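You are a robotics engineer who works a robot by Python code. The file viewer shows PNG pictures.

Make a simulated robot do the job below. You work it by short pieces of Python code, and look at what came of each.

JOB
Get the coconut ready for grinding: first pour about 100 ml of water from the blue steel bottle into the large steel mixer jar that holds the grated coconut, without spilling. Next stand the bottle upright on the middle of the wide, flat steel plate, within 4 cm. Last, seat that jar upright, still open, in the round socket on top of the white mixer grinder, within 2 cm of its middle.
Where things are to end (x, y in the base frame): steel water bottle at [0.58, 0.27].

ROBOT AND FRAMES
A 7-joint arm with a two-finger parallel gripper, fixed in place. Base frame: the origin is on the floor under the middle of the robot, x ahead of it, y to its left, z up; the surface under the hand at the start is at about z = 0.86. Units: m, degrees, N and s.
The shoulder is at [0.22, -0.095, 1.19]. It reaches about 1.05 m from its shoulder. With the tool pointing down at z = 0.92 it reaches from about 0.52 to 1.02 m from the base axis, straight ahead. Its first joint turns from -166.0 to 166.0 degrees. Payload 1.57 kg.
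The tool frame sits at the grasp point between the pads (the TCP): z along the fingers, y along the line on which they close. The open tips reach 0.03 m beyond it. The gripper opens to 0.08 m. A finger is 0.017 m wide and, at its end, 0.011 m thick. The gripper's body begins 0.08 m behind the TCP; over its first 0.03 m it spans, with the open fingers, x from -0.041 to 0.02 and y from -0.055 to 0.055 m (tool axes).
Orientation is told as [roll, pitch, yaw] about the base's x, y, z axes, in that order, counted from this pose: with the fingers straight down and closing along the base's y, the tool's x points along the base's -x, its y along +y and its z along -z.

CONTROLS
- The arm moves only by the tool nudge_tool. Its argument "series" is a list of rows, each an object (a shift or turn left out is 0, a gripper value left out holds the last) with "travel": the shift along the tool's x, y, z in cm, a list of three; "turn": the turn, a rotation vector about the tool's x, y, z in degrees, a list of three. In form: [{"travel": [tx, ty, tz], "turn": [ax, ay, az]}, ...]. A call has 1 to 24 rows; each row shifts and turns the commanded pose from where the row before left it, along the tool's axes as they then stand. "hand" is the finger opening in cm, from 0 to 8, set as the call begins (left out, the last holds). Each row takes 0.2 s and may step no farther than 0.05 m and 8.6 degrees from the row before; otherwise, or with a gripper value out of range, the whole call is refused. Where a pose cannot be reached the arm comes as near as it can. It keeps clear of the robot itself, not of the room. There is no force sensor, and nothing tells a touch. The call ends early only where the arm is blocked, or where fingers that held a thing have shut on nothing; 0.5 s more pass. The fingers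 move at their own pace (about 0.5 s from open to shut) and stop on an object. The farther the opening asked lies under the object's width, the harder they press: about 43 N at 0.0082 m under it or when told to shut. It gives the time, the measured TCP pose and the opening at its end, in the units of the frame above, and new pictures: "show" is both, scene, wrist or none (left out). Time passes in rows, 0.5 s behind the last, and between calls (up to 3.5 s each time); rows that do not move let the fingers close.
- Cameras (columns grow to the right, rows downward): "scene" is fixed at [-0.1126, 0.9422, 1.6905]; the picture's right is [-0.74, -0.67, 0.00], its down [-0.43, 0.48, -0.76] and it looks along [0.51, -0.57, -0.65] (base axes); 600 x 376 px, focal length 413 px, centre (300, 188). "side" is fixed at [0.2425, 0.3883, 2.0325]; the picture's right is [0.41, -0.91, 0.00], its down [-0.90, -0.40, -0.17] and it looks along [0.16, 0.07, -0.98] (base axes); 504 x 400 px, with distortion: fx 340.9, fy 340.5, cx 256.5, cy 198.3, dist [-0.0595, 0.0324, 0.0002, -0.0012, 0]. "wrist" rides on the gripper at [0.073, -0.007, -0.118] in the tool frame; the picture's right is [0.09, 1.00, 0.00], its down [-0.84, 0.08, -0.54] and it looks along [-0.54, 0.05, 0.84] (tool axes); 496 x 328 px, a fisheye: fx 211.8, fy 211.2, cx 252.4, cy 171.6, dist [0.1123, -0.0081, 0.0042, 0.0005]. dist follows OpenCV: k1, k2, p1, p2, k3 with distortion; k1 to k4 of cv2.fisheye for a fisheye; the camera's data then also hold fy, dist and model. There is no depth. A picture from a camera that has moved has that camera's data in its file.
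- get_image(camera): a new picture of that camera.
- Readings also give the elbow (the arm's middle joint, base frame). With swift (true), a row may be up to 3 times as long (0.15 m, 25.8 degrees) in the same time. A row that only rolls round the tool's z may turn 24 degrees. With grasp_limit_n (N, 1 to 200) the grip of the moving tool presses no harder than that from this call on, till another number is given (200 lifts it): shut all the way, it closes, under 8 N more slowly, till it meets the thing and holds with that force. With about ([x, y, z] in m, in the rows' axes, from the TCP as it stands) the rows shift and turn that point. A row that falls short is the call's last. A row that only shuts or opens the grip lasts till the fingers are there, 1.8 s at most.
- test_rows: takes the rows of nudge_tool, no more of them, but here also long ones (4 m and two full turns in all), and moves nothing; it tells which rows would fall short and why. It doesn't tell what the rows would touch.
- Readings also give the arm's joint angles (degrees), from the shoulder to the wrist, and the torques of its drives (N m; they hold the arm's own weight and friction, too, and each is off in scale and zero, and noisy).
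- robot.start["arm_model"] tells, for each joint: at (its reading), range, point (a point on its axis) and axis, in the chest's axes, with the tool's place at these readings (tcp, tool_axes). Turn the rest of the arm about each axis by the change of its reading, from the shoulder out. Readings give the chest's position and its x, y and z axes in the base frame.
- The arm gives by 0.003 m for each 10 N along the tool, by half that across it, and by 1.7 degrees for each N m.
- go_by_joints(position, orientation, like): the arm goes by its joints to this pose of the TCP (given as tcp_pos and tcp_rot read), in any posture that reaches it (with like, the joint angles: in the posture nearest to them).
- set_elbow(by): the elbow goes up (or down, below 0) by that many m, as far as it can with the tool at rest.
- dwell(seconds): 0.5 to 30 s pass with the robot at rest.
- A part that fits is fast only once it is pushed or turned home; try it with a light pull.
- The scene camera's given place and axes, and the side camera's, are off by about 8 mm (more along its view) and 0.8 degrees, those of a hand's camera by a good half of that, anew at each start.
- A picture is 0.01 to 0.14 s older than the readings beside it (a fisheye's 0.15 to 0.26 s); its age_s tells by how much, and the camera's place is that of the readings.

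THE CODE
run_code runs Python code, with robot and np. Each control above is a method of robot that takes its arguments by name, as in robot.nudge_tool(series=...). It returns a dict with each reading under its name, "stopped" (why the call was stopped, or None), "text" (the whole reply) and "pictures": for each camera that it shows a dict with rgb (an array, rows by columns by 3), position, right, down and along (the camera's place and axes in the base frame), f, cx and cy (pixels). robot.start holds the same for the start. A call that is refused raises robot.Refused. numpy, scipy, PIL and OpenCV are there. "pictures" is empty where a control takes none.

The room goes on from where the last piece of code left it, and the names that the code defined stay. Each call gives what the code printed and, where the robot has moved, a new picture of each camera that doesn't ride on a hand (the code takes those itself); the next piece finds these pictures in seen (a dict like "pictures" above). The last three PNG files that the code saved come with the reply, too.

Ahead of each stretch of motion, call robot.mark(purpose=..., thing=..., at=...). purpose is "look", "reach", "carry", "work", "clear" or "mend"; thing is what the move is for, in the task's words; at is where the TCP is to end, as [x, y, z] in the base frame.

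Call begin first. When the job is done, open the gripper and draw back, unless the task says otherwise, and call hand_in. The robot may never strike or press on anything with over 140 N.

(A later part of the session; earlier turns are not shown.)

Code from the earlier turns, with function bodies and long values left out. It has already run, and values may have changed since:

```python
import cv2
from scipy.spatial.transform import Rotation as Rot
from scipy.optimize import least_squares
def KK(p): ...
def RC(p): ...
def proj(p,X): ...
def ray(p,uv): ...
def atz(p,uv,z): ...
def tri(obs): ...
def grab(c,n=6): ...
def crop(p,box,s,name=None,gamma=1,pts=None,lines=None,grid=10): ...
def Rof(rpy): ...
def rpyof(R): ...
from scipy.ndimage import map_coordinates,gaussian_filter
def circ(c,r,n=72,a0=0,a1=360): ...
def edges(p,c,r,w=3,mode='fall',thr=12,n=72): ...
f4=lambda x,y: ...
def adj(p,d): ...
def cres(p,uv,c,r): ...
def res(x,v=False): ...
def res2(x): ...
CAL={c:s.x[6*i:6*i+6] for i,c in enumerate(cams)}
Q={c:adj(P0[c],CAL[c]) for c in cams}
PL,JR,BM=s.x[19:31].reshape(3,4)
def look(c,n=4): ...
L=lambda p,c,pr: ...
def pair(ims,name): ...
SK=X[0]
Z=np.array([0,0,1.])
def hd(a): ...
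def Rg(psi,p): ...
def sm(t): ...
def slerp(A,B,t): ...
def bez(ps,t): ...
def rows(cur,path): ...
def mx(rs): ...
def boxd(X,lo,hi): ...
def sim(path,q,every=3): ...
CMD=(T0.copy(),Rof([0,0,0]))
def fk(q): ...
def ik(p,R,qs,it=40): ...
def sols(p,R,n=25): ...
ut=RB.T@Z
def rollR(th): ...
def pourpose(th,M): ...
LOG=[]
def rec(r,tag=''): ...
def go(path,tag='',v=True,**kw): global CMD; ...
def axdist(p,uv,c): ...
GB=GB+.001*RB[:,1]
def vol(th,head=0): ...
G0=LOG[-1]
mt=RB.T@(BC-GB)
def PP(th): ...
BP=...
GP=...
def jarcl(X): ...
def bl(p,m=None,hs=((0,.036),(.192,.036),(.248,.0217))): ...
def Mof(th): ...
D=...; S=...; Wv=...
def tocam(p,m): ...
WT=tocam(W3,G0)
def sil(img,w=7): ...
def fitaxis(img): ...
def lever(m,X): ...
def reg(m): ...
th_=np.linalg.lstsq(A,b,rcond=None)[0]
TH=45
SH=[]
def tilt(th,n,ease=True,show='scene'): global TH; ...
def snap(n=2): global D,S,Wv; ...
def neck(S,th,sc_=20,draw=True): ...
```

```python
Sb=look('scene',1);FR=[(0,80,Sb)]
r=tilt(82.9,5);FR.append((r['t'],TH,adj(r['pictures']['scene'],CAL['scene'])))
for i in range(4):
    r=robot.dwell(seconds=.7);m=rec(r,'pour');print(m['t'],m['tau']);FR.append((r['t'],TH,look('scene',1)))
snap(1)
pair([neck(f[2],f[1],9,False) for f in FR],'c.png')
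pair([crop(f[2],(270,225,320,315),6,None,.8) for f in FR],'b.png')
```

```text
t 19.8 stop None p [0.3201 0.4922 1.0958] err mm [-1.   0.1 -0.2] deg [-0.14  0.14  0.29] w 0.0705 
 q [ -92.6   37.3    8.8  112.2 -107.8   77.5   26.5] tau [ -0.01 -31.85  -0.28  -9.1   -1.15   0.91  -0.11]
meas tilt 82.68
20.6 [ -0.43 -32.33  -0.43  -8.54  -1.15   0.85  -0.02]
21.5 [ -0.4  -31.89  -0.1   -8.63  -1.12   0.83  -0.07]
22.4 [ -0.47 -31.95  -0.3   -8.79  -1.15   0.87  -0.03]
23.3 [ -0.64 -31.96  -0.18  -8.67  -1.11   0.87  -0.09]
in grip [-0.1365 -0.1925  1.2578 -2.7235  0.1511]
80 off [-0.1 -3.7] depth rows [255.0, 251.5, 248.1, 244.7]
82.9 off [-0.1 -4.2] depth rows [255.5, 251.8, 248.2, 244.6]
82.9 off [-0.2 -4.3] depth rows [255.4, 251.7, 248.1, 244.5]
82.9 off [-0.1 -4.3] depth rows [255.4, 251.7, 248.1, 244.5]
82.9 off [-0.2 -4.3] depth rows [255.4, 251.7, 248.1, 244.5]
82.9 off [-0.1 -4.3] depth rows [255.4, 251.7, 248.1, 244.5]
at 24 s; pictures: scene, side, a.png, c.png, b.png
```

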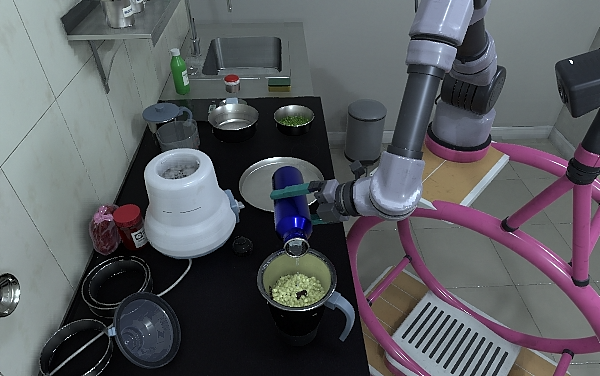

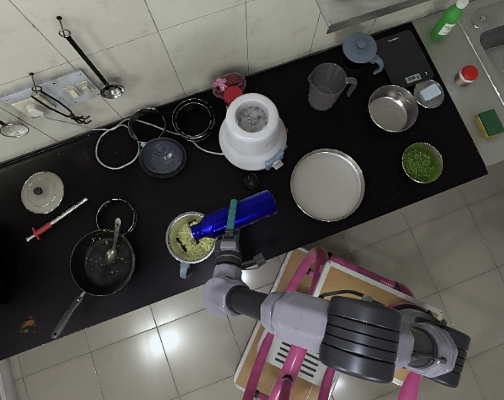

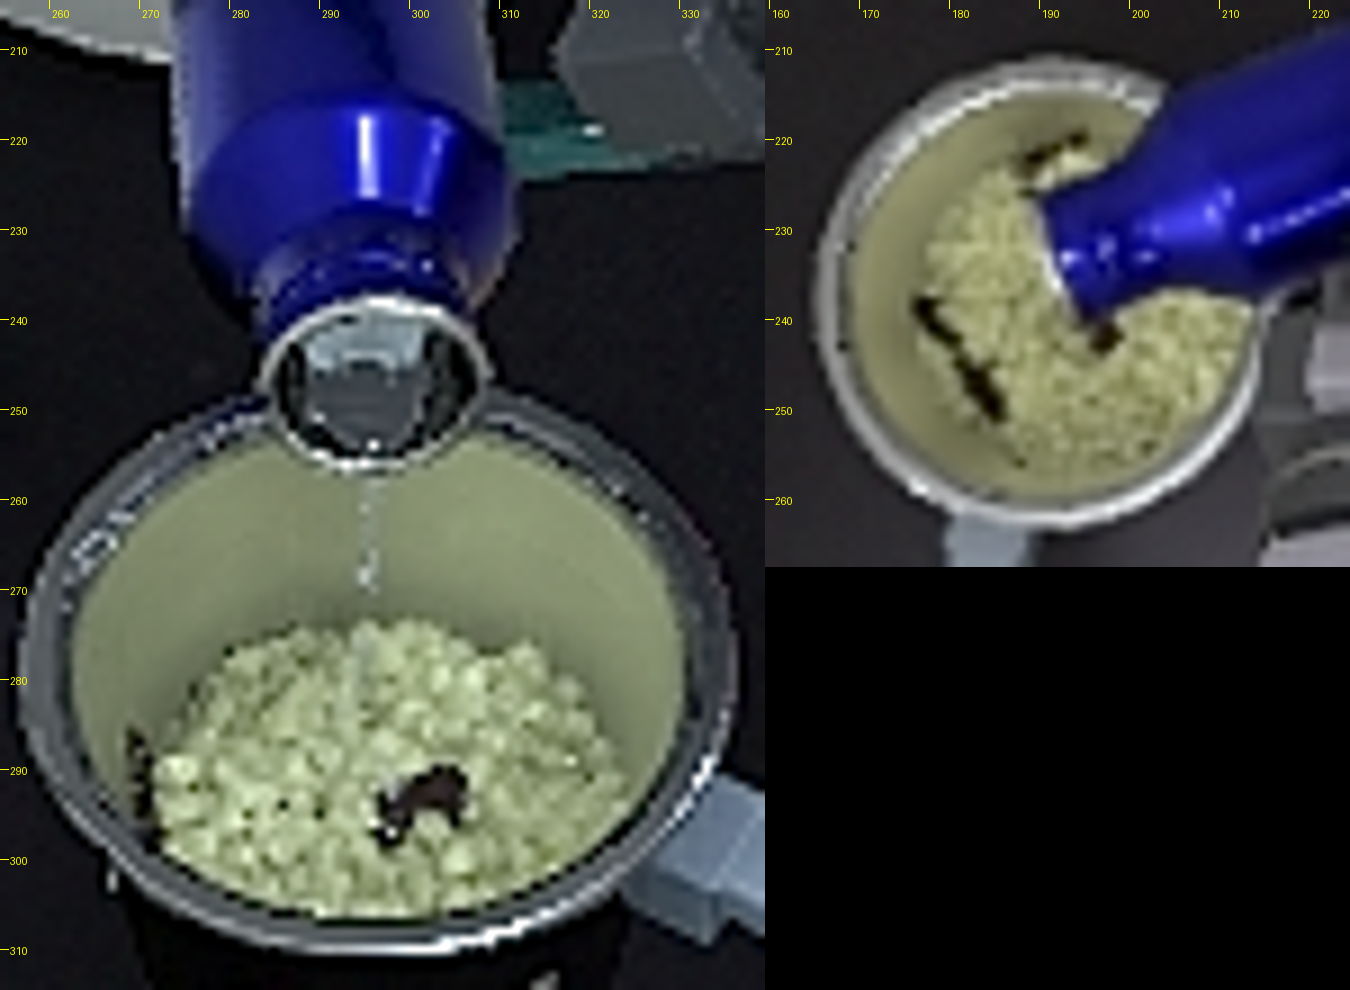

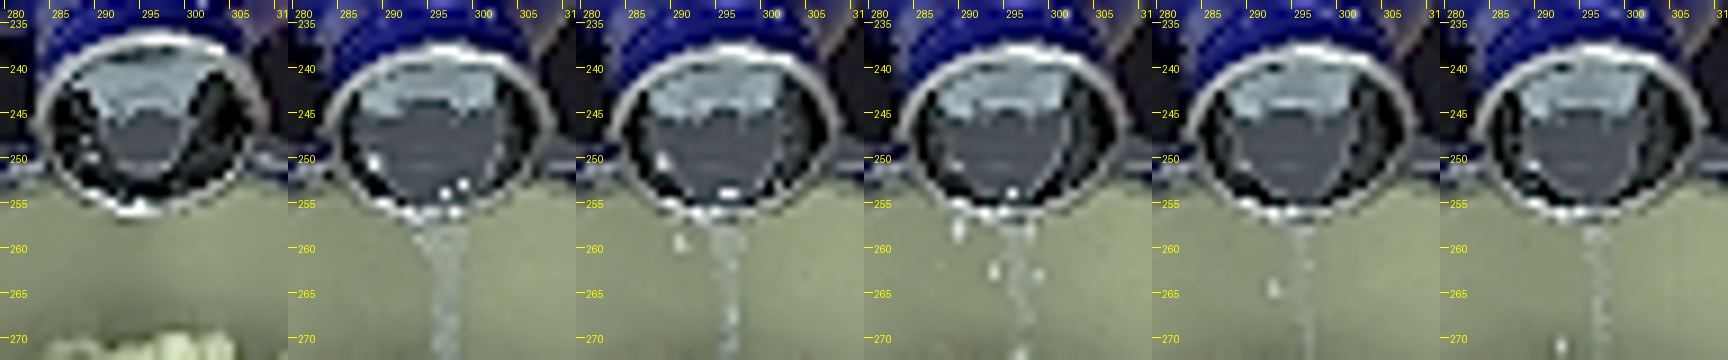

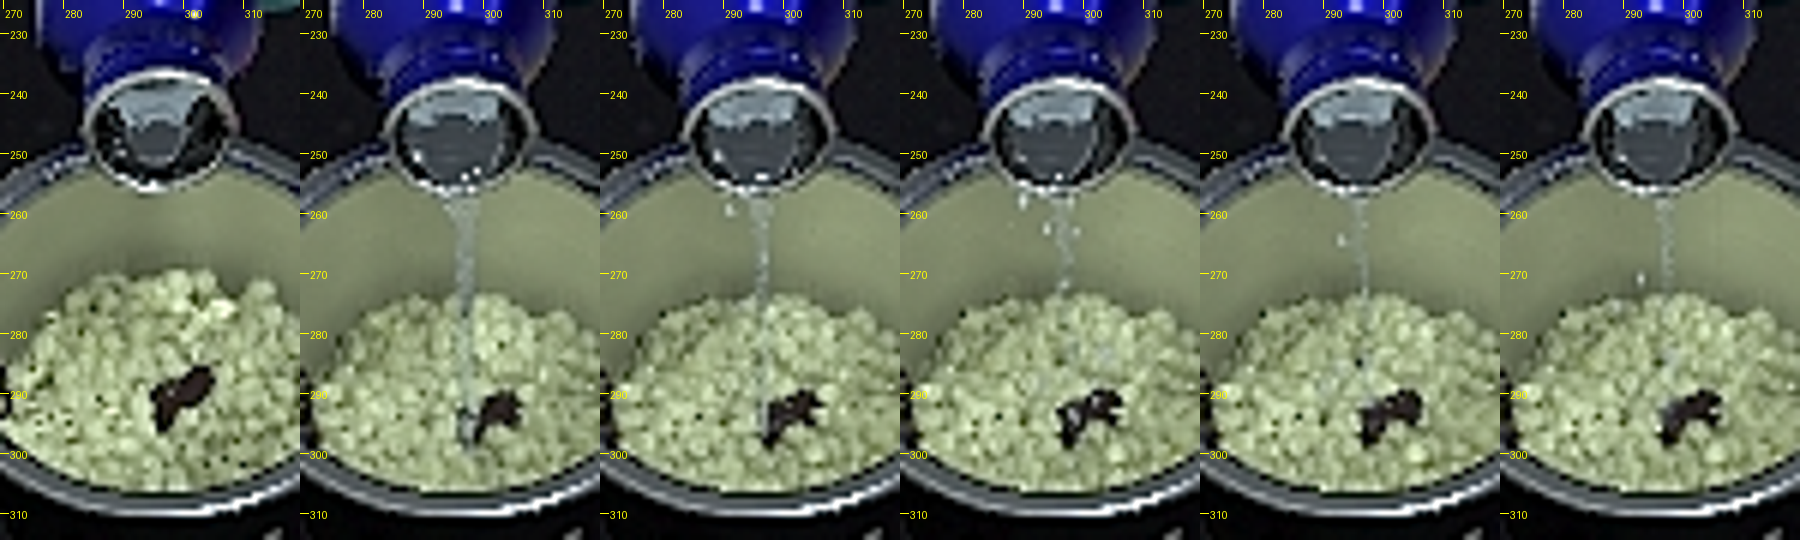

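```python
FR.append((99,TH,look('scene',1)))
for m in LOG[3:]:print(m['tag'],np.degrees(np.arccos((m['R']@ut)[2])).round(2),np.degrees(np.arccos((fk(m['q'])[1]@fk(G0['q'])[1].T@Z)[2])).round(2))
def level(S,th,rn=.0203,v=False):
    p,R=PP(th);M=p+R@mt;u=R@ut;e1=np.cross(Z,u);e1/=np.linalg.norm(e1);e2=np.cross(u,e1)
    a=np.linspace(0,2*np.pi,60);ring=lambda dep,r:M-dep*u+r*(np.outer(np.cos(a),e1)+np.outer(np.sin(a),e2))
    g=gaussian_filter(S['rgb'].astype(float).min(2),.5);u0=proj(S,ring(0,.0222))
    best=max(((map_coordinates(g,[u0[:,1]+dy,u0[:,0]+dx],order=1).sum(),dx,dy) for dx in np.arange(-1,1,.1) for dy in np.arange(-6,-2,.1)));off=np.array(best[1:])
    c=(proj(S,M)[0]+off).round().astype(int)
    U,V=np.meshgrid(np.arange(c[0]-13,c[0]+14),np.arange(c[1]-11,c[1]+12));uv=np.c_[U.ravel(),V.ravel()]
    Dr=ray(S,uv-off);o=S['position']-M;t0=-(o@u)/(Dr@u);ok=np.linalg.norm(o+t0[:,None]*Dr,axis=1)<.0185
    op=o-(o@u)*u;Dp=Dr-np.outer(Dr@u,u);A=(Dp**2).sum(1);B=Dp@op;C=op@op-rn**2
    t=(-B+np.sqrt(np.maximum(B*B-A*C,0)))/A;X=o+t[:,None]*Dr;dep=-X@u;h=(X[:,2]+rn*e2[2])*1000
    ok&=dep<.03;val=S['rgb'][uv[:,1],uv[:,0],2].astype(float);wet=np.clip((val-15)/40,0,1)
    hs=np.arange(-5,8,.05);cost=[abs(wet[ok]-np.clip((x-h[ok])/.9+.5,0,1)).sum() for x in hs]
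    return hs[np.argmin(cost)],min(cost)
for f in [(-1,80,SH[2][1])]+FR:
    h,c=level(f[2],f[1]);print(f[0],f[1],round(h,2),round(c,1),round(vol(f[1],h/1000)))
pair([neck(f[2],f[1],18,False) for f in (FR[0],FR[-2],FR[-1])],'c.png')
```

```text
b45 45.05 45.27
tilt74.0 74.19 74.34
tilt77.0 77.0 77.32
tilt80.0 80.03 80.28
tilt82.9 82.68 82.93
pour 82.68 82.93
pour 82.68 82.93
pour 82.68 82.93
pour 82.68 82.93
-1 80 -0.5 23.3 453
0 80 -1.1 30.1 444
19.8 82.9 5.85 22.7 446
20.6 82.9 4.15 27.9 420
21.5 82.9 3.8 32.7 415
22.4 82.9 2.85 31.1 401
23.3 82.9 1.85 32.6 386
99 82.9 0.3 36.6 363
80 off [-0.1 -3.7] depth rows [255.0, 251.5, 248.1, 244.7]
82.9 off [-0.1 -4.3] depth rows [255.4, 251.7, 248.1, 244.5]
82.9 off [-0.1 -4.3] depth rows [255.4, 251.7, 248.1, 244.5]
at 28 s; pictures: c.png
```

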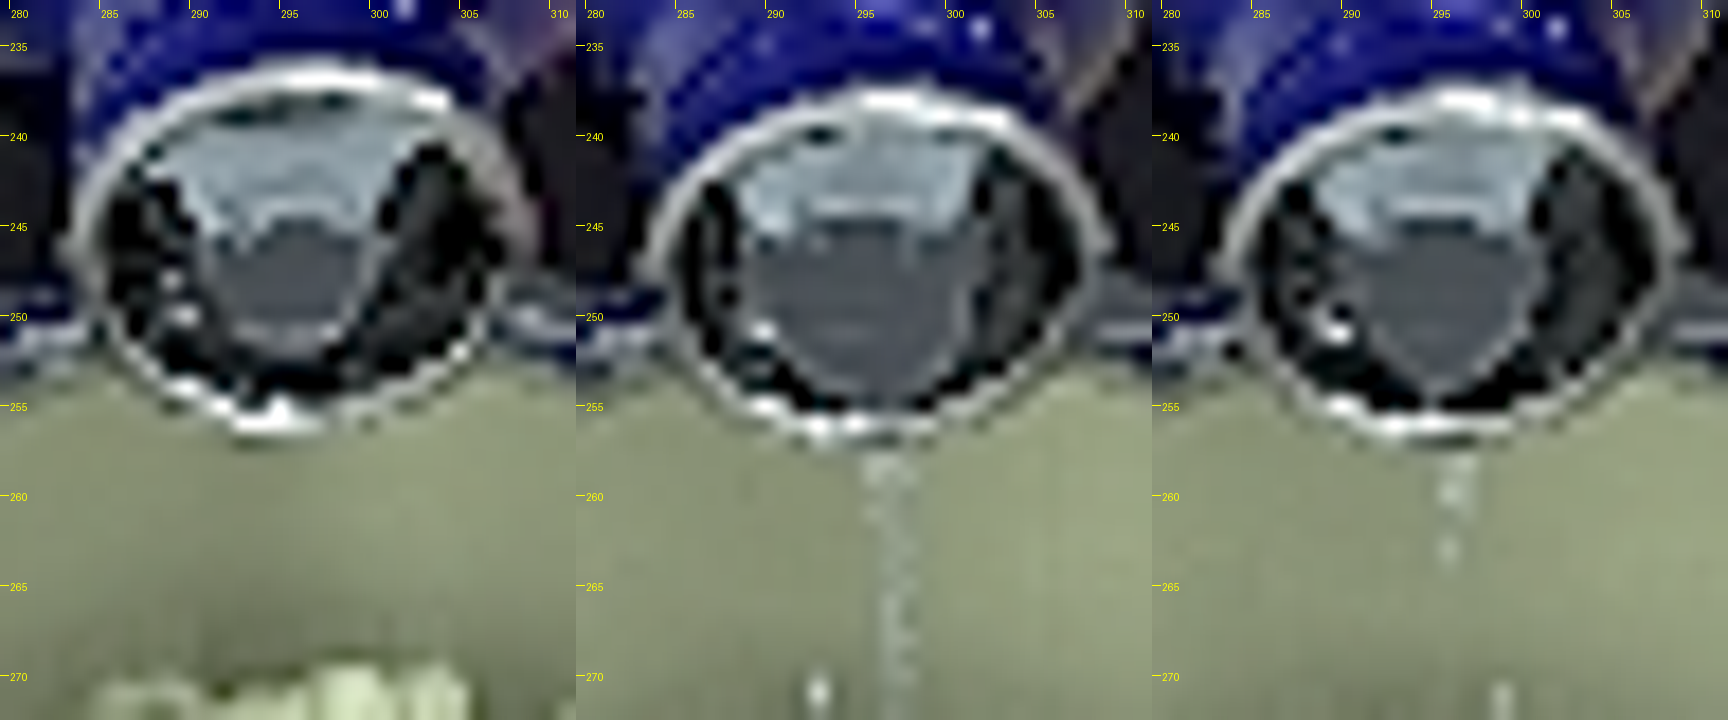

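```python
wa=atz(Q['side'],[(411,21),(0,164)],.86);wn=np.cross(wa[1]-wa[0],Z);wn/=np.linalg.norm(wn);print(wa)
def wcam(p,R):
    q=dict(WT);q['position']=p+R@WT['position']
    for k in('right','down','along'):q[k]=R@WT[k]
    return q
def reltilt(A,tha,B,thb):
    ca=wcam(*PP(tha));cb=wcam(*PP(thb));ga,gb=[(255*(x['rgb'].mean(2)/255)**.6).astype(np.uint8) for x in(A,B)]
    mask=np.zeros_like(ga);mask[8:215,25:125]=255;mask[8:130,25:185]=255;mask[8:190,335:450]=255
    Y_,X_=np.mgrid[:328,:496];mask[np.hypot(X_-252,Y_-171)>235]=0
    pts=cv2.goodFeaturesToTrack(ga,80,.01,5,mask=mask).reshape(-1,2);Dr=ray(ca,pts);o=ca['position']
    tw=((wa[0]-o)@wn)/(Dr@wn);tz=(.86-o[2])/Dr[:,2];tw[tw<0]=9;tz[tz<0]=9;X=o+np.minimum(tw,tz)[:,None]*Dr
    nx,stt,er=cv2.calcOpticalFlowPyrLK(ga,gb,pts,proj(cb,X).astype(np.float32),winSize=(11,11),maxLevel=0,flags=cv2.OPTFLOW_USE_INITIAL_FLOW);k=stt.ravel()>0
    pb,Rb=PP(thb)
    f=lambda x:np.r_[(proj(wcam(pb+x[:3],Rb@Rot.from_rotvec(x[3:]).as_matrix()),X[k])-nx[k]).ravel()/.3,x[:3]/.001]
    r=least_squares(f,np.zeros(6),loss='cauchy',x_scale=.001)
    return np.degrees(np.arccos((Rb@Rot.from_rotvec(r.x[3:]).as_matrix()@ut)[2])).round(2),k.sum(),(r.x[:3]*1000).round(1),(np.median(abs(r.fun))*.3).round(2)
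for i in(0,1,3):print(SH[i][0],reltilt(SH[2][3],80,SH[i][3],SH[i][0]))
Sn=look('scene',1);print(level(Sn,TH));neck(Sn,TH,14,False).save('c.png')
```

```text
[[1.3402 0.2092 0.86  ]
 [0.1625 1.3782 0.86  ]]
74 (np.float64(73.85), np.int64(76), array([ 1. , -1.2, -0.2]), np.float64(1.44))
77 (np.float64(77.01), np.int64(75), array([-0.1, -0.1,  0.3]), np.float64(0.56))
82.9 (np.float64(82.66), np.int64(76), array([-0.1,  0.4, -0.9]), np.float64(0.37))
(np.float64(-1.7763568394002505e-14), np.float64(33.6205974307508))
82.9 off [-0.2 -4.3] depth rows [255.4, 251.7, 248.1, 244.5]
at 31 s; pictures: c.png
```

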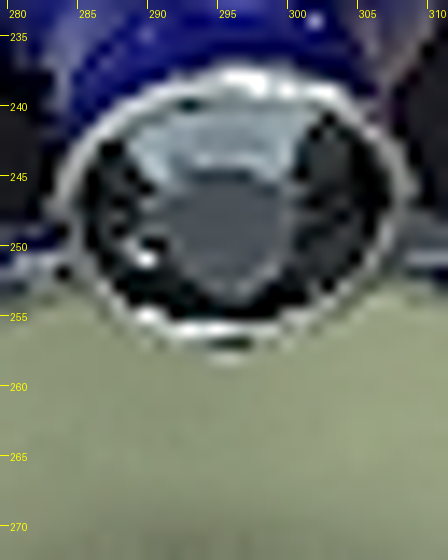

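```python
r=tilt(83.65,2);tm=np.degrees(np.arccos((LOG[-1]['R']@ut)[2]))
for i in range(6):
    r=robot.dwell(seconds=.6);Sn=look('scene',1);h,c=level(Sn,TH);pv=446-vol(tm,h/1000);print(r['t'],round(h,2),'poured',round(pv))
    if pv>=97:break
snap(1);print(reltilt(SH[3][3],82.9,SH[-1][3],TH));neck(S,TH,14,False).save('c.png')
```

```text
t 35.6 stop None p [0.3219 0.4921 1.0969] err mm [ 0.  -0.6  0.2] deg [ 0.22  0.18 -0.08] w 0.0704 
 q [ -92.7   37.3    8.6  112.1 -107.9   77.5   25.1] tau [ -0.77 -31.48  -0.62  -8.83  -1.11   0.89  -0.09]
meas tilt 83.89
36.5 1.55 poured 100
in grip [-0.1116 -0.0152  1.2702 -2.6286  0.1589]
(np.float64(84.07), np.int64(76), array([ 0.6,  0.1, -0.1]), np.float64(0.33))
83.65 off [-0.2 -3.9] depth rows [256.1, 252.3, 248.6, 245.0]
at 37 s; pictures: scene, side, a.png, b.png, c.png
```

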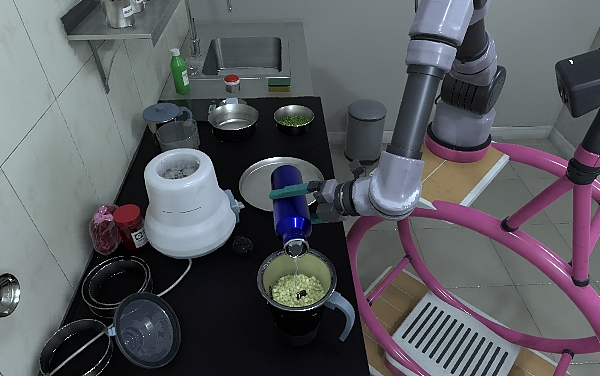

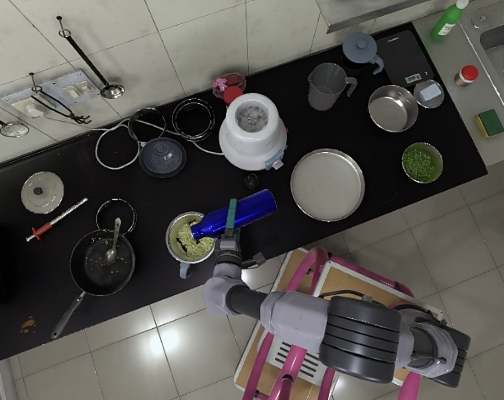

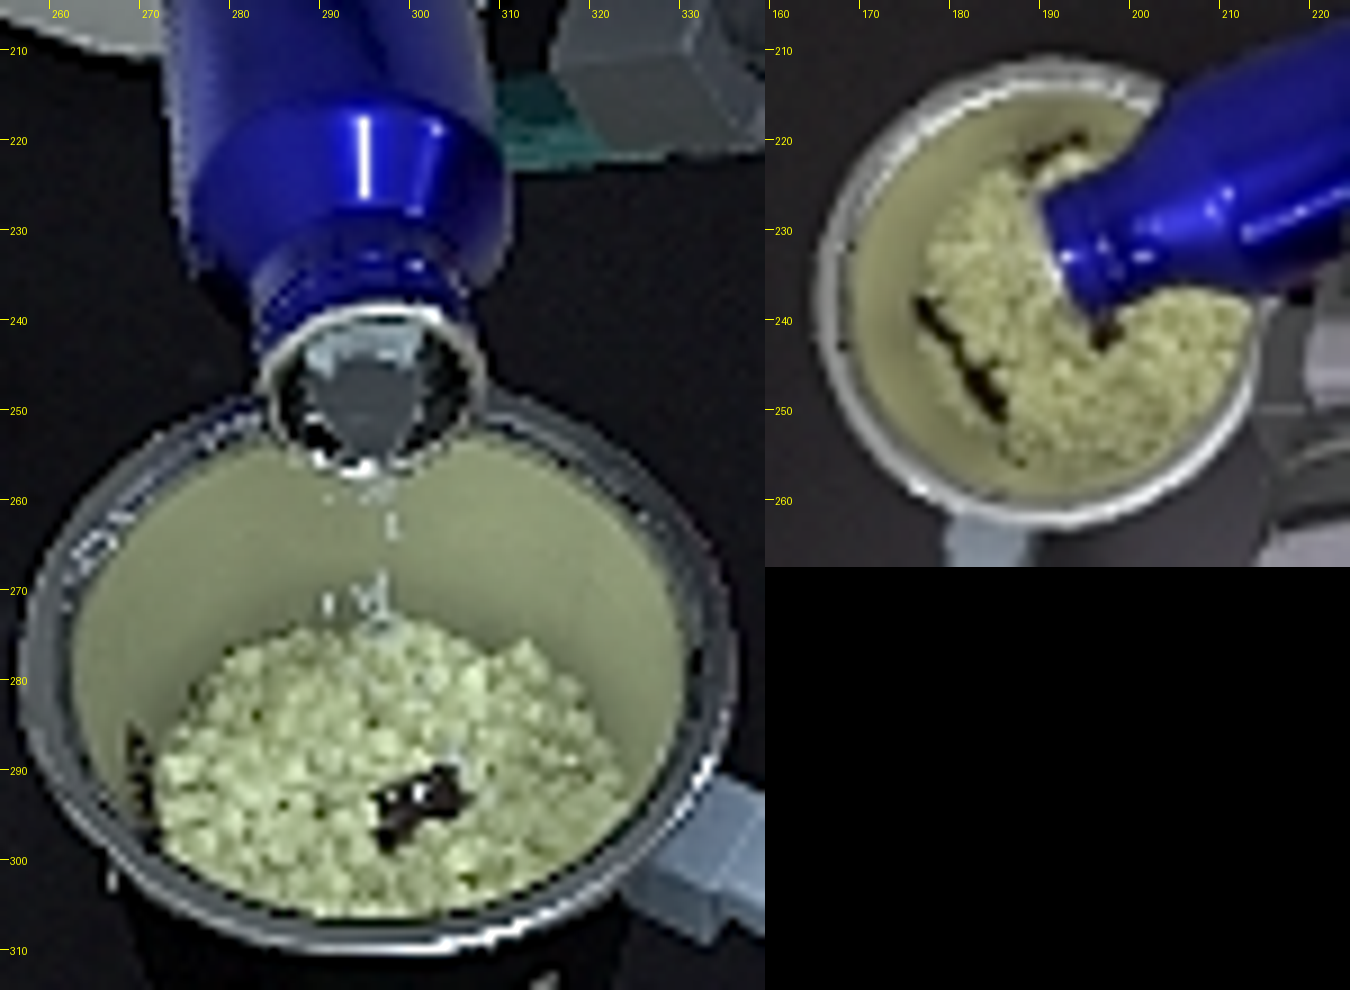

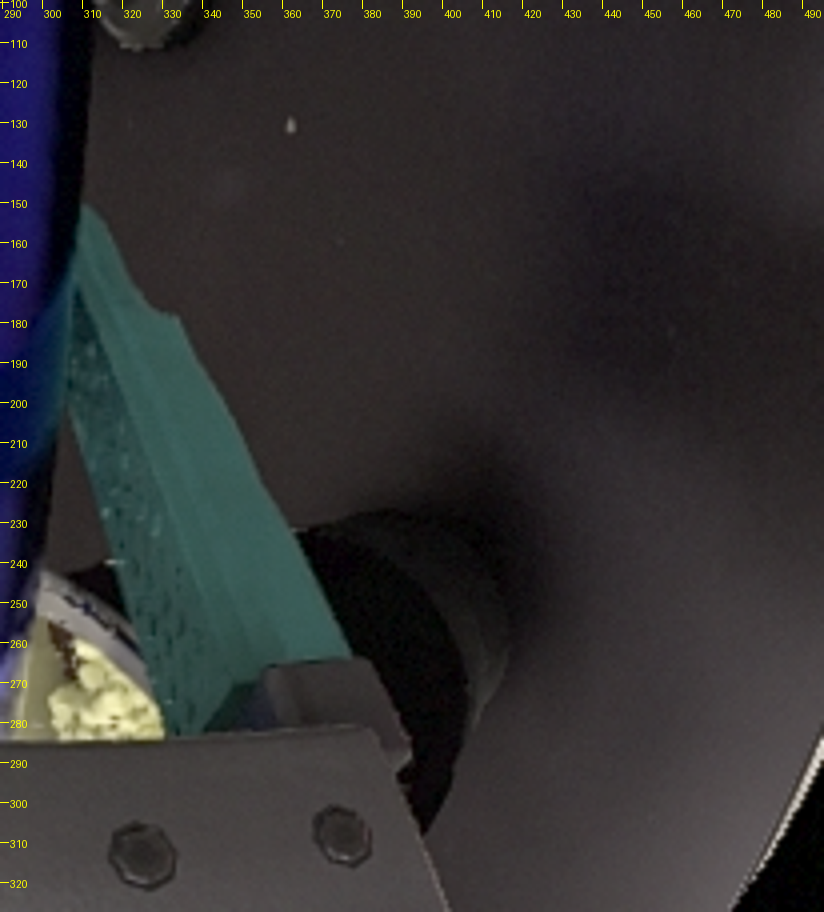

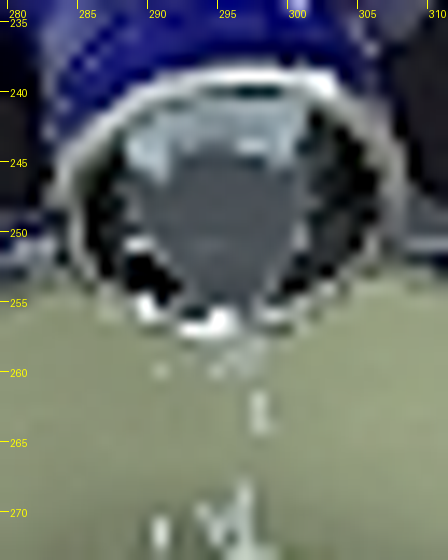

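```python
RP=Rg(-3,28);TGT=np.array([.579,.269]);GPL=np.r_[TGT,GB[2]+.001]-.0027*hd(-3)
N=24;ME=GPL+RP@mt+.018*Z;pathD=[]
for s_ in np.arange(1,N+1)/N:
    th=TH*(1-sm(s_/.8));w=sm((s_-.25)/.75)
    zz=np.interp(th,[0,30,45,55,60,70,75,TH],[1.245,1.24]+[Mof(t)[2] for t in(45,55,60,70,75,TH)])
    M=np.r_[Mof(80)[:2]*(1-w)+ME[:2]*w,zz+(ME[2]-zz)*sm((s_-.5)/.5)]
    R=Rot.from_euler('z',-23*w,degrees=True).as_matrix()@rollR(th);pathD.append((M-R@mt,R))
print(mx(rows(CMD,pathD)))
cl=np.array([(jarcl(BP@R.T+p),jarcl(GP@R.T+p),(BP@R.T+p)[:,2].min(),np.linalg.norm(p[:2]-TGT)) for p,R in pathD]);print(cl.T.round(3))
Sn=look('scene',1);h,c=level(Sn,TH);print('final',h,446-vol(83.85,h/1000))
robot.mark(purpose='carry',thing='blue steel bottle',at=GPL.tolist())
if cl[:,:2].min()>.012 and mx(rows(CMD,pathD))[1]<8.5:
    r=go(pathD,'aboveplate')
else:
    r=tilt(60,8)
S=look('scene');D=look('side');Wv=look('wrist')
pair([crop(S,(220,80,365,350),4,None,.7,lines=bl(S)),crop(D,(155,130,380,290),5,None,.7,lines=bl(D))],'a.png')
crop(Wv,(0,0,496,328),2,'b.png',.6,lines=bl(Wv),grid=20);print(fitaxis(Wv['rgb'])[0])
```

```text
(np.float64(3.58), np.float64(8.21))
[[0.019 0.019 0.019 0.02  0.025 0.031 0.039 0.05  0.063 0.07  0.081 0.094 0.111 0.131 0.156 0.184 0.215 0.247 0.279 0.308 0.333 0.351 0.363 0.367]
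 [0.035 0.033 0.031 0.03  0.03  0.023 0.02  0.026 0.04  0.05  0.061 0.075 0.086 0.094 0.107 0.122 0.135 0.148 0.163 0.171 0.179 0.187 0.193 0.195]
 [1.045 1.04  1.032 1.023 1.018 1.015 1.014 1.016 1.02  1.014 1.009 1.003 0.995 0.985 0.975 0.963 0.951 0.938 0.923 0.91  0.897 0.888 0.881 0.879]
 [0.341 0.342 0.343 0.346 0.35  0.355 0.359 0.356 0.348 0.336 0.32  0.3   0.276 0.249 0.219 0.188 0.155 0.123 0.091 0.062 0.037 0.018 0.007 0.003]]
final 0.5499999999999803 113.54344392216109
t 46.3 stop None p [0.5763 0.2679 0.9939] err mm [-0.  -1.2 -1.5] deg [-0.15 -0.   -0.19] w 0.0704 
 q [ -63.1   43.1    4.6  131.4 -128.3   74.5  152. ] tau [ -1.1  -29.43  -0.68  -4.3   -0.22   1.19   0.  ]
[-0.1238 -0.7893  1.0556 -3.7221  0.1752]
at 46 s; pictures: scene, side, a.png, b.png
```

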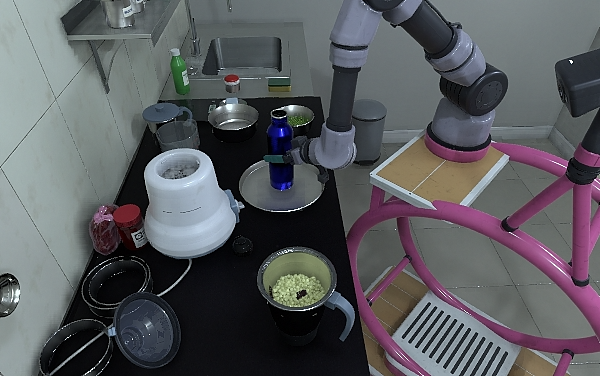

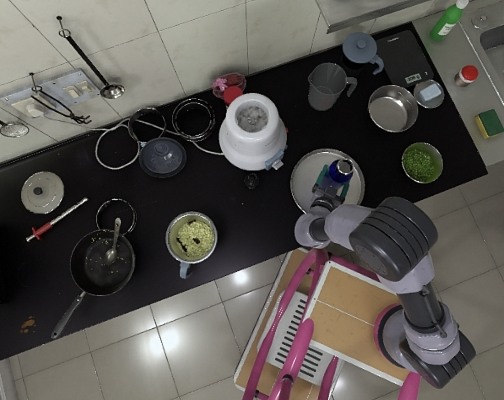

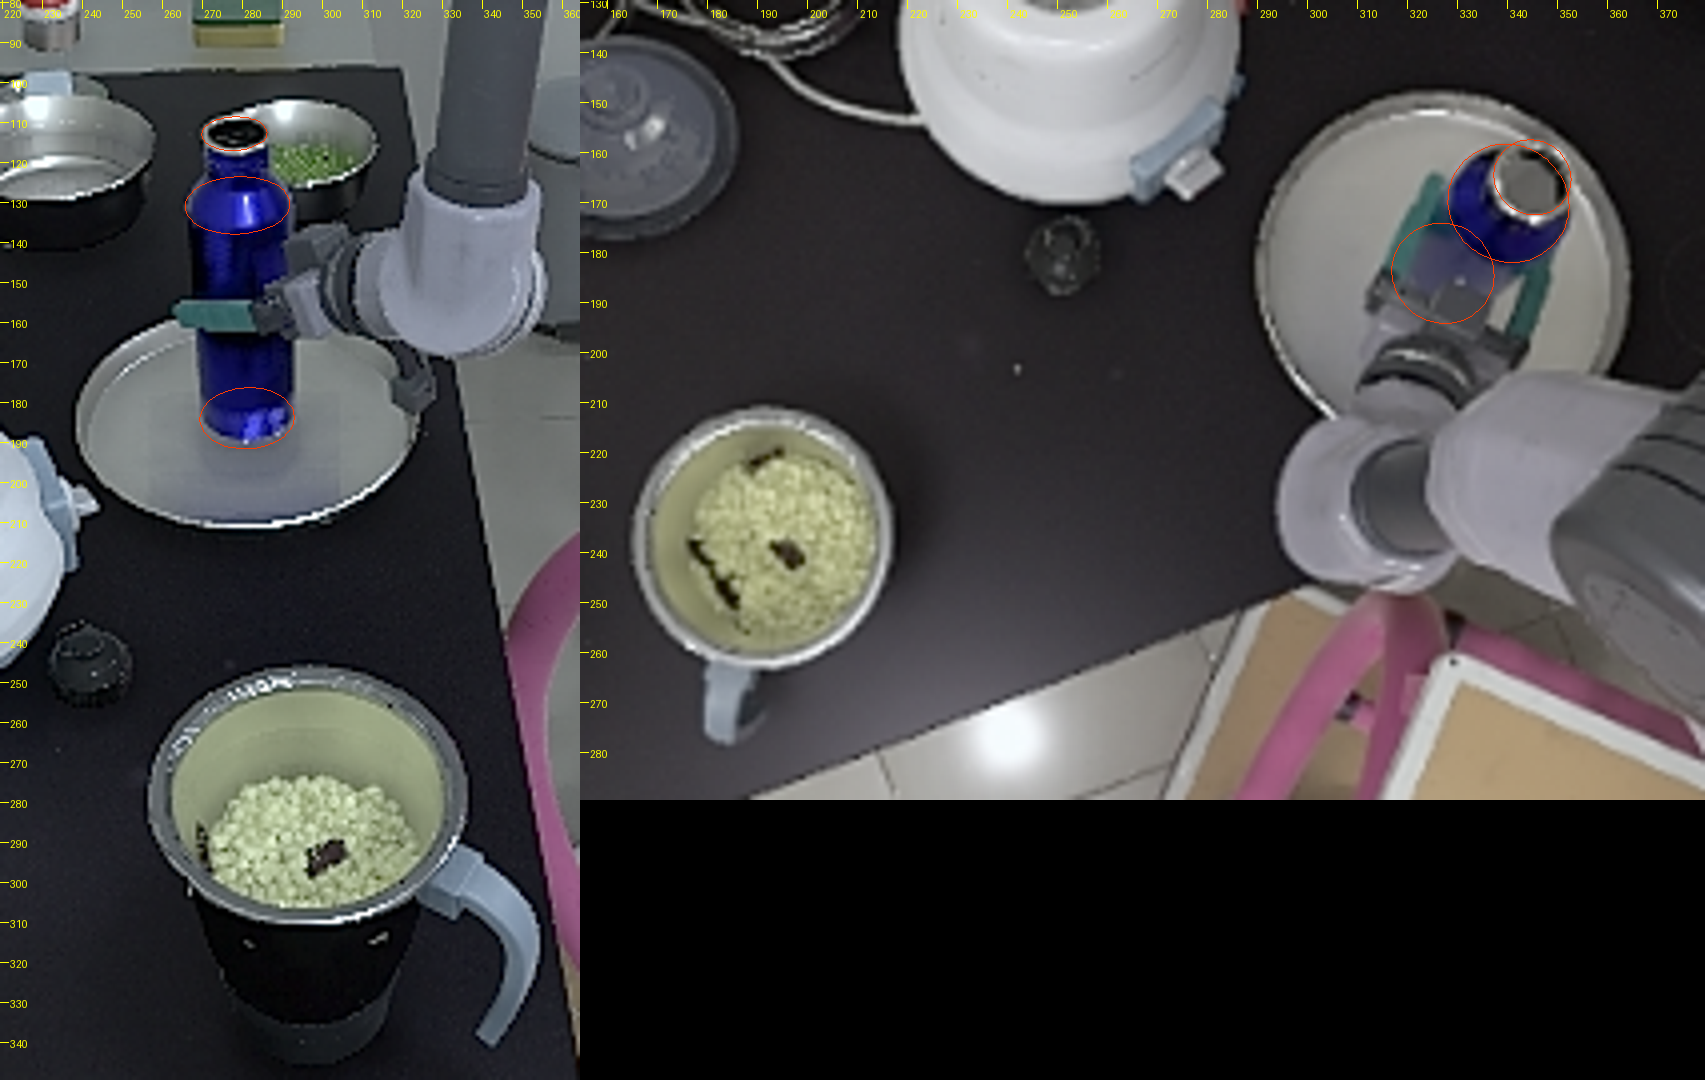

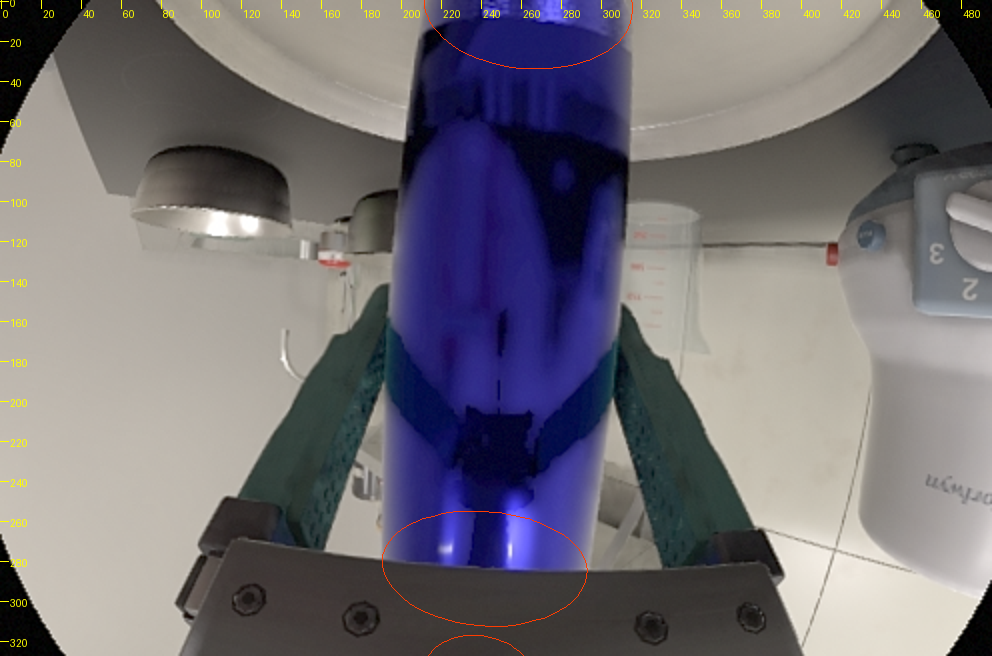

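```python
def line(p,R,n,p0=None):
    a,A=p0 or CMD;return [(a+(np.array(p)-a)*sm(t),slerp(A,R,sm(t))) for t in np.arange(1,n+1)/n]
robot.mark(purpose='carry',thing='blue steel bottle',at=GPL.tolist())
r=go(line(GPL+[0,0,.0005],RP,5),'set')
Wv=look('wrist');print(fitaxis(Wv['rgb'])[0]);print([(m['tau']-reg(m)@th_).round(2) for m in LOG[-2:]])
S=look('scene',6);D=look('side',6)
pair([crop(S,(310,280,365,350),14,None,.9,grid=5),crop(D,(170,250,200,285),14,None,.9,grid=5)],'a.png')
```

```text
t 47.5 stop None p [0.5755 0.2671 0.9811] err mm [-0.8 -2.   3.2] deg [-0.09 -0.1  -0.05] w 0.0704 
 q [ -63.1   45.1    4.6  130.9 -129.4   75.3  153.4] tau [ -1.87 -22.13   0.89  -3.02  -0.59  -0.92   0.13]
[-0.1435 -0.6825  1.0489 -3.621   0.2532]
[array([-1.1 , -2.69, -0.85, -1.73, -0.13,  0.57,  0.  ]), array([-1.87,  5.05,  0.71, -0.74, -0.52, -1.55,  0.13])]
at 47 s; pictures: scene, side, a.png
```

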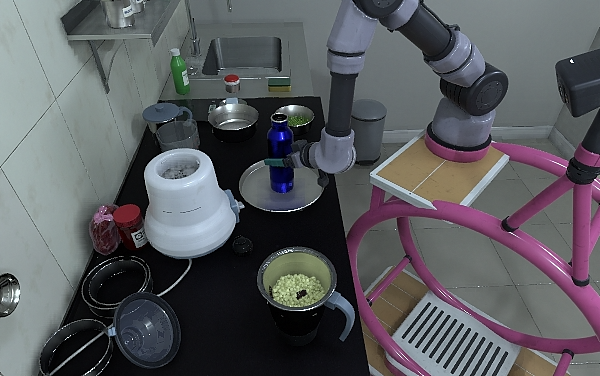

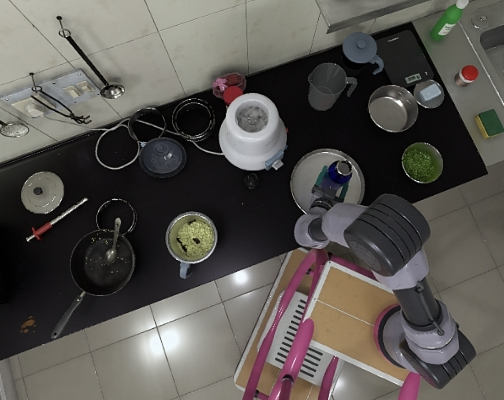

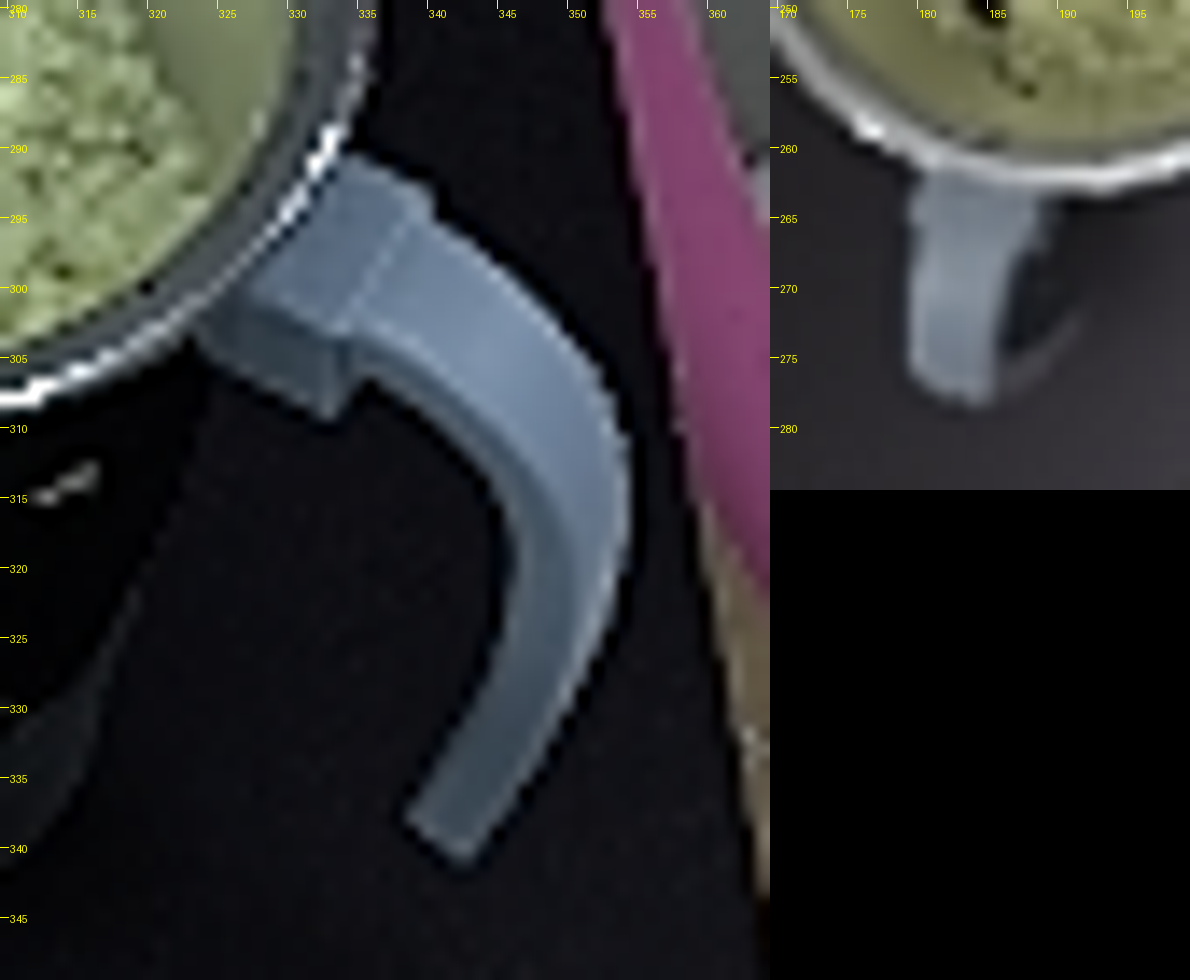

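```python
HA=189.5
def hplane(p,uv,off,ha=None):
    ha=ha or HA;er=hd(ha);et=hd(ha-90);Dr=ray(p,uv);o=p['position']-np.r_[JR[:2],0]
    X=o+((off-o@et)/(Dr@et))[:,None]*Dr;return np.c_[X@er,X[:,2]]
outer=hplane(S,[(335,303),(339,305.3),(343,309),(347.5,314),(350.5,319.5),(350.8,326),(347,334),(342.5,341.5)],.0095)
inner=hplane(S,[(335.5,306.8),(340,309.5),(344,313.5),(346,319),(345,326),(342,332),(338.3,338)],.0095)
print(outer,inner,'block',hplane(S,[(333.5,303.5),(332.8,309.7),(324,305)],.013),'far',hplane(S,[(340.5,295.5),(347,300.5),(352,306.5),(354.5,313)],-.0095))
HP=np.vstack([outer,inner[::-1]])
def hl(p,ha=None,w=.0095,c=None):
    ha=ha or HA;c=JR if c is None else c
    return [proj(p,np.r_[c[:2],0]+np.outer(HP[:,0],hd(ha))+np.outer(HP[:,1],Z)+o*hd(ha-90)) for o in(w,-w)]
pair([crop(S,(310,280,365,350),10,None,.9,grid=5,lines=hl(S)),crop(D,(170,250,200,285),18,None,.9,grid=5,lines=hl(D)),crop(SH[0][3],(420,290,480,328),8,None,.7,lines=hl(SH[0][3]))],'a.png')
```

```text
[[0.0892 1.0433]
 [0.0975 1.0428]
 [0.106  1.0381]
 [0.1158 1.0303]
 [0.1229 1.0185]
 [0.1253 0.9988]
 [0.1201 0.9659]
 [0.1129 0.9312]] [[0.0909 1.0326]
 [0.1003 1.0318]
 [0.109  1.0261]
 [0.1142 1.0125]
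 [0.114  0.9886]
 [0.1095 0.9632]
 [0.1033 0.9351]] block [[0.088  1.0451]
 [0.0877 1.0251]
 [0.069  1.0249]] far [[0.0901 1.044 ]
 [0.104  1.0393]
 [0.1152 1.0292]
 [0.1218 1.0135]]
at 47 s; pictures: a.png
```

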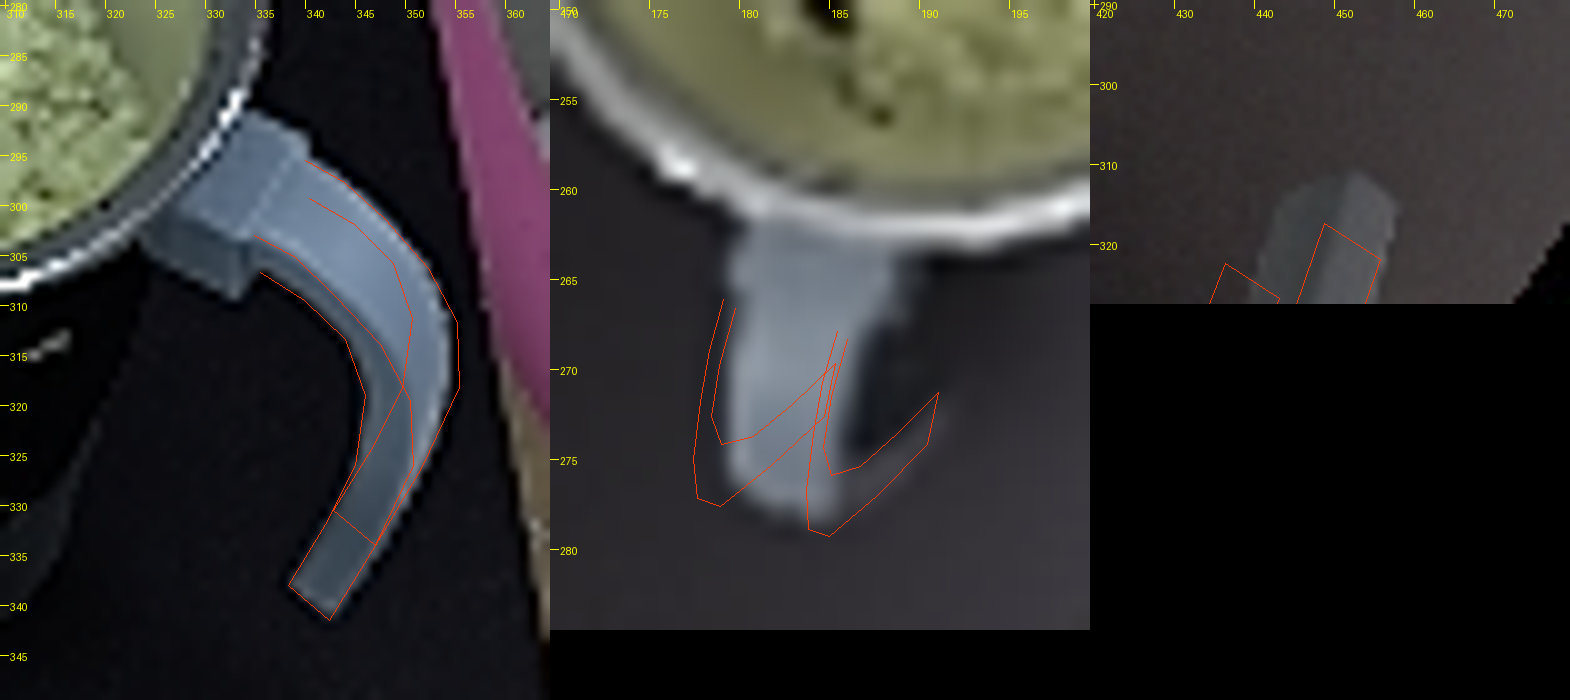

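```python
HA=191.3
outer=hplane(S,[(335,303),(339,305.3),(343,309),(347.5,314),(350.5,319.5),(350.8,326),(347,334),(342.5,341.5)],.009)
inner=hplane(S,[(335.5,306.8),(340,309.5),(344,313.5),(346,319),(345,326),(342,332),(338.3,338)],.009);HP=np.vstack([outer,inner[::-1]]);print(HP.T)
RH=Rg(HA-180,85);GH=np.r_[JR[:2],.978]+.1135*hd(HA);PH=GH-.085*RH[:,2]
a=CMD[0];N=20
pathE=[(bez([a,a-.13*hd(-3)+.10*Z,[.33,.30,1.16],PH+[.02,-.07,.11],PH],sm(t)),slerp(RP,RH,sm((t-.15)/.85))) for t in np.arange(1,N+1)/N]
print(mx(rows(CMD,pathE)));q=sim(pathE,LOG[-1]['q'],2)
FP=np.array([[x,y,z] for x in(-.0085,.0085) for y in(-.04,.04) for z in np.linspace(-.08,.03,12)])
cl=np.array([(np.linalg.norm((FP@R.T+p)[:,:2]-TGT,axis=1).min()-.036,jarcl(GP@R.T+p)) for p,R in pathE]);print(cl.T.round(3))
DS=np.r_[SK[:2]-JR[:2],0]
tt=robot.test_rows(series=rows(CMD,pathE+[(GH,RH),(GH+.27*Z,RH),(GH+DS+.27*Z,RH),(GH+DS+.2*Z,RH)]))['text'];print(tt)
if 'every' in tt and cl[:,0].min()>.002 and cl[:,1].min()>.015 and mx(rows(CMD,pathE))[0]<5:
    robot.mark(purpose='clear',thing='blue steel bottle',at=pathE[5][0].tolist())
    r=go([CMD],'open',hand=8)
    if r['gripper_width']>.079:
        robot.mark(purpose='reach',thing='large steel mixer jar',at=GH.tolist())
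        r=go(pathE,'empty')
        S=look('scene');D=look('side');Wv=look('wrist')
        crop(Wv,(0,0,496,328),3,'b.png',.7,lines=hl(Wv,w=.009)+L(Wv,JR,[(JR[2],.075)]),grid=20)
```

```text
[[0.0875 0.0957 0.1042 0.114  0.1211 0.1234 0.1182 0.1111 0.1015 0.1077 0.1122 0.1124 0.1072 0.0985 0.0892]
 [1.038  1.0371 1.0319 1.0236 1.0113 0.9912 0.9582 0.9236 0.9281 0.9561 0.9814 1.0056 1.0197 1.0258 1.0271]]
(np.float64(5.13), np.float64(5.17))
0 [0.573 0.269 0.981] [ -63.   45.    5.  131. -129.   75.  153.] 0.0 elb [0.37 0.21 1.47] wr [0.37 0.28 1.09] plat w/c 0.124 0.120
2 [0.545 0.271 1.002] [ -66.   42.    7.  132. -125.   77.  151.] 0.0 elb [0.35 0.2  1.49] wr [0.35 0.28 1.11] plat w/c 0.135 0.102
4 [0.496 0.278 1.037] [ -68.   36.   11.  135. -116.   76.  146.] 0.0 elb [0.32 0.17 1.52] wr [0.3  0.29 1.15] plat w/c 0.172 0.088
6 [0.429 0.296 1.077] [ -71.   28.   18.  134. -102.   75.  136.] 0.0 elb [0.29 0.13 1.56] wr [0.25 0.3  1.21] plat w/c 0.231 0.127
8 [0.35  0.331 1.113] [-73.  23.  25. 128. -87.  75. 123.] 0.0 elb [0.26 0.11 1.57] wr [0.19 0.33 1.27] plat w/c 0.298 0.189
10 [0.267 0.385 1.133] [-75.  25.  31. 116. -76.  77. 112.] 0.0 elb [0.25 0.12 1.57] wr [0.13 0.38 1.31] plat w/c 0.363 0.254
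12 [0.192 0.448 1.133] [-78.  31.  34. 103. -69.  80. 105.] 0.0 elb [0.25 0.16 1.54] wr [0.09 0.44 1.34] plat w/c 0.413 0.312
14 [0.138 0.505 1.114] [-79.  40.  37.  92. -65.  79. 101.] 0.0 elb [0.25 0.2  1.5 ] wr [0.07 0.5  1.33] plat w/c 0.445 0.354
16 [0.111 0.543 1.087] [-79.  46.  39.  85. -63.  77.  97.] 0.0 elb [0.26 0.24 1.47] wr [0.07 0.54 1.31] plat w/c 0.458 0.376
18 [0.103 0.56  1.066] [-78.  50.  40.  82. -61.  75.  96.] 0.0 elb [0.27 0.25 1.45] wr [0.08 0.56 1.29] plat w/c 0.460 0.384
19 [0.102 0.562 1.063] [-78.  50.  41.  81. -61.  75.  95.] 0.0 elb [0.27 0.26 1.44] wr [0.08 0.56 1.29] plat w/c 0.460 0.384
[[0.004 0.004 0.004 0.01  0.028 0.054 0.086 0.124 0.166 0.212 0.26  0.308 0.353 0.393 0.427 0.453 0.47  0.481 0.487 0.489]
 [0.189 0.187 0.185 0.186 0.193 0.192 0.189 0.176 0.162 0.134 0.097 0.069 0.055 0.047 0.04  0.032 0.034 0.042 0.047 0.048]]
every row is in reach
at 47 s; pictures: scene, side
```

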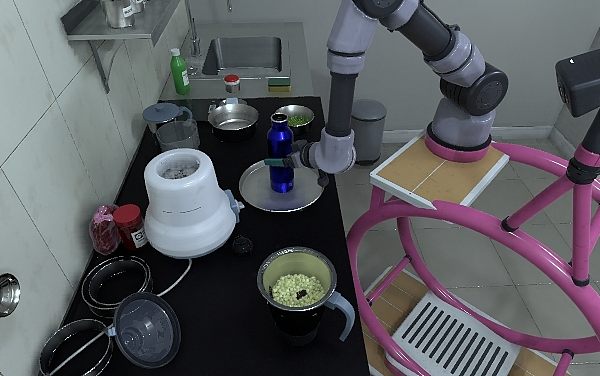

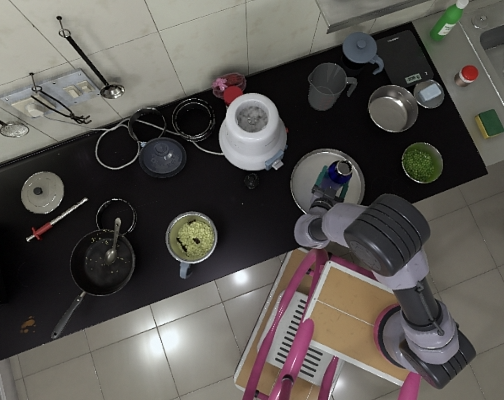

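```python
N=22
pathE=[(bez([a,a-.13*hd(-2)+.10*Z,[.33,.28,1.16],PH+[.02,-.07,.11],PH],sm(t)),slerp(RP,RH,sm((t-.15)/.85))) for t in np.arange(1,N+1)/N]
print(mx(rows(CMD,pathE)))
cl=np.array([(np.linalg.norm((FP@R.T+p)[:,:2]-TGT+[0,.001],axis=1).min()-.036,jarcl(GP@R.T+p)) for p,R in pathE]);print(cl.min(0))
robot.mark(purpose='clear',thing='blue steel bottle',at=pathE[5][0].tolist())
r=go([CMD],'open',hand=8)
if r['gripper_width']>.079:
    robot.mark(purpose='reach',thing='large steel mixer jar',at=GH.tolist())
    r=go(pathE,'empty')
    S=look('scene');D=look('side');Wv=look('wrist')
    crop(Wv,(0,0,496,328),3,'b.png',.7,lines=hl(Wv,w=.009)+L(Wv,JR,[(JR[2],.075)]),grid=20)
```

```text
(np.float64(4.69), np.float64(4.7))
[0.0031 0.0313]
t 48.2 stop None p [0.5762 0.2685 0.9774] err mm [-0.1 -0.6 -0.5] deg [-0.08 -0.3  -0.09] w 0.08 
 q [ -63.3   45.8    4.5  130.6 -129.6   75.6  153.6] tau [ -0.02 -27.16  -0.36  -2.78  -0.2    0.48   0.09]
t 53.2 stop None p [0.1027 0.5623 1.0633] err mm [0.6 0.  0.6] deg [ 0.2  0.1 -0. ] w 0.08 
 q [-78.4  50.   39.9  81.4 -60.1  74.5  95.1] tau [ -0.22 -33.91   6.17  -8.31  -0.13  -0.13   0.09]
at 53 s; pictures: scene, side, b.png
```

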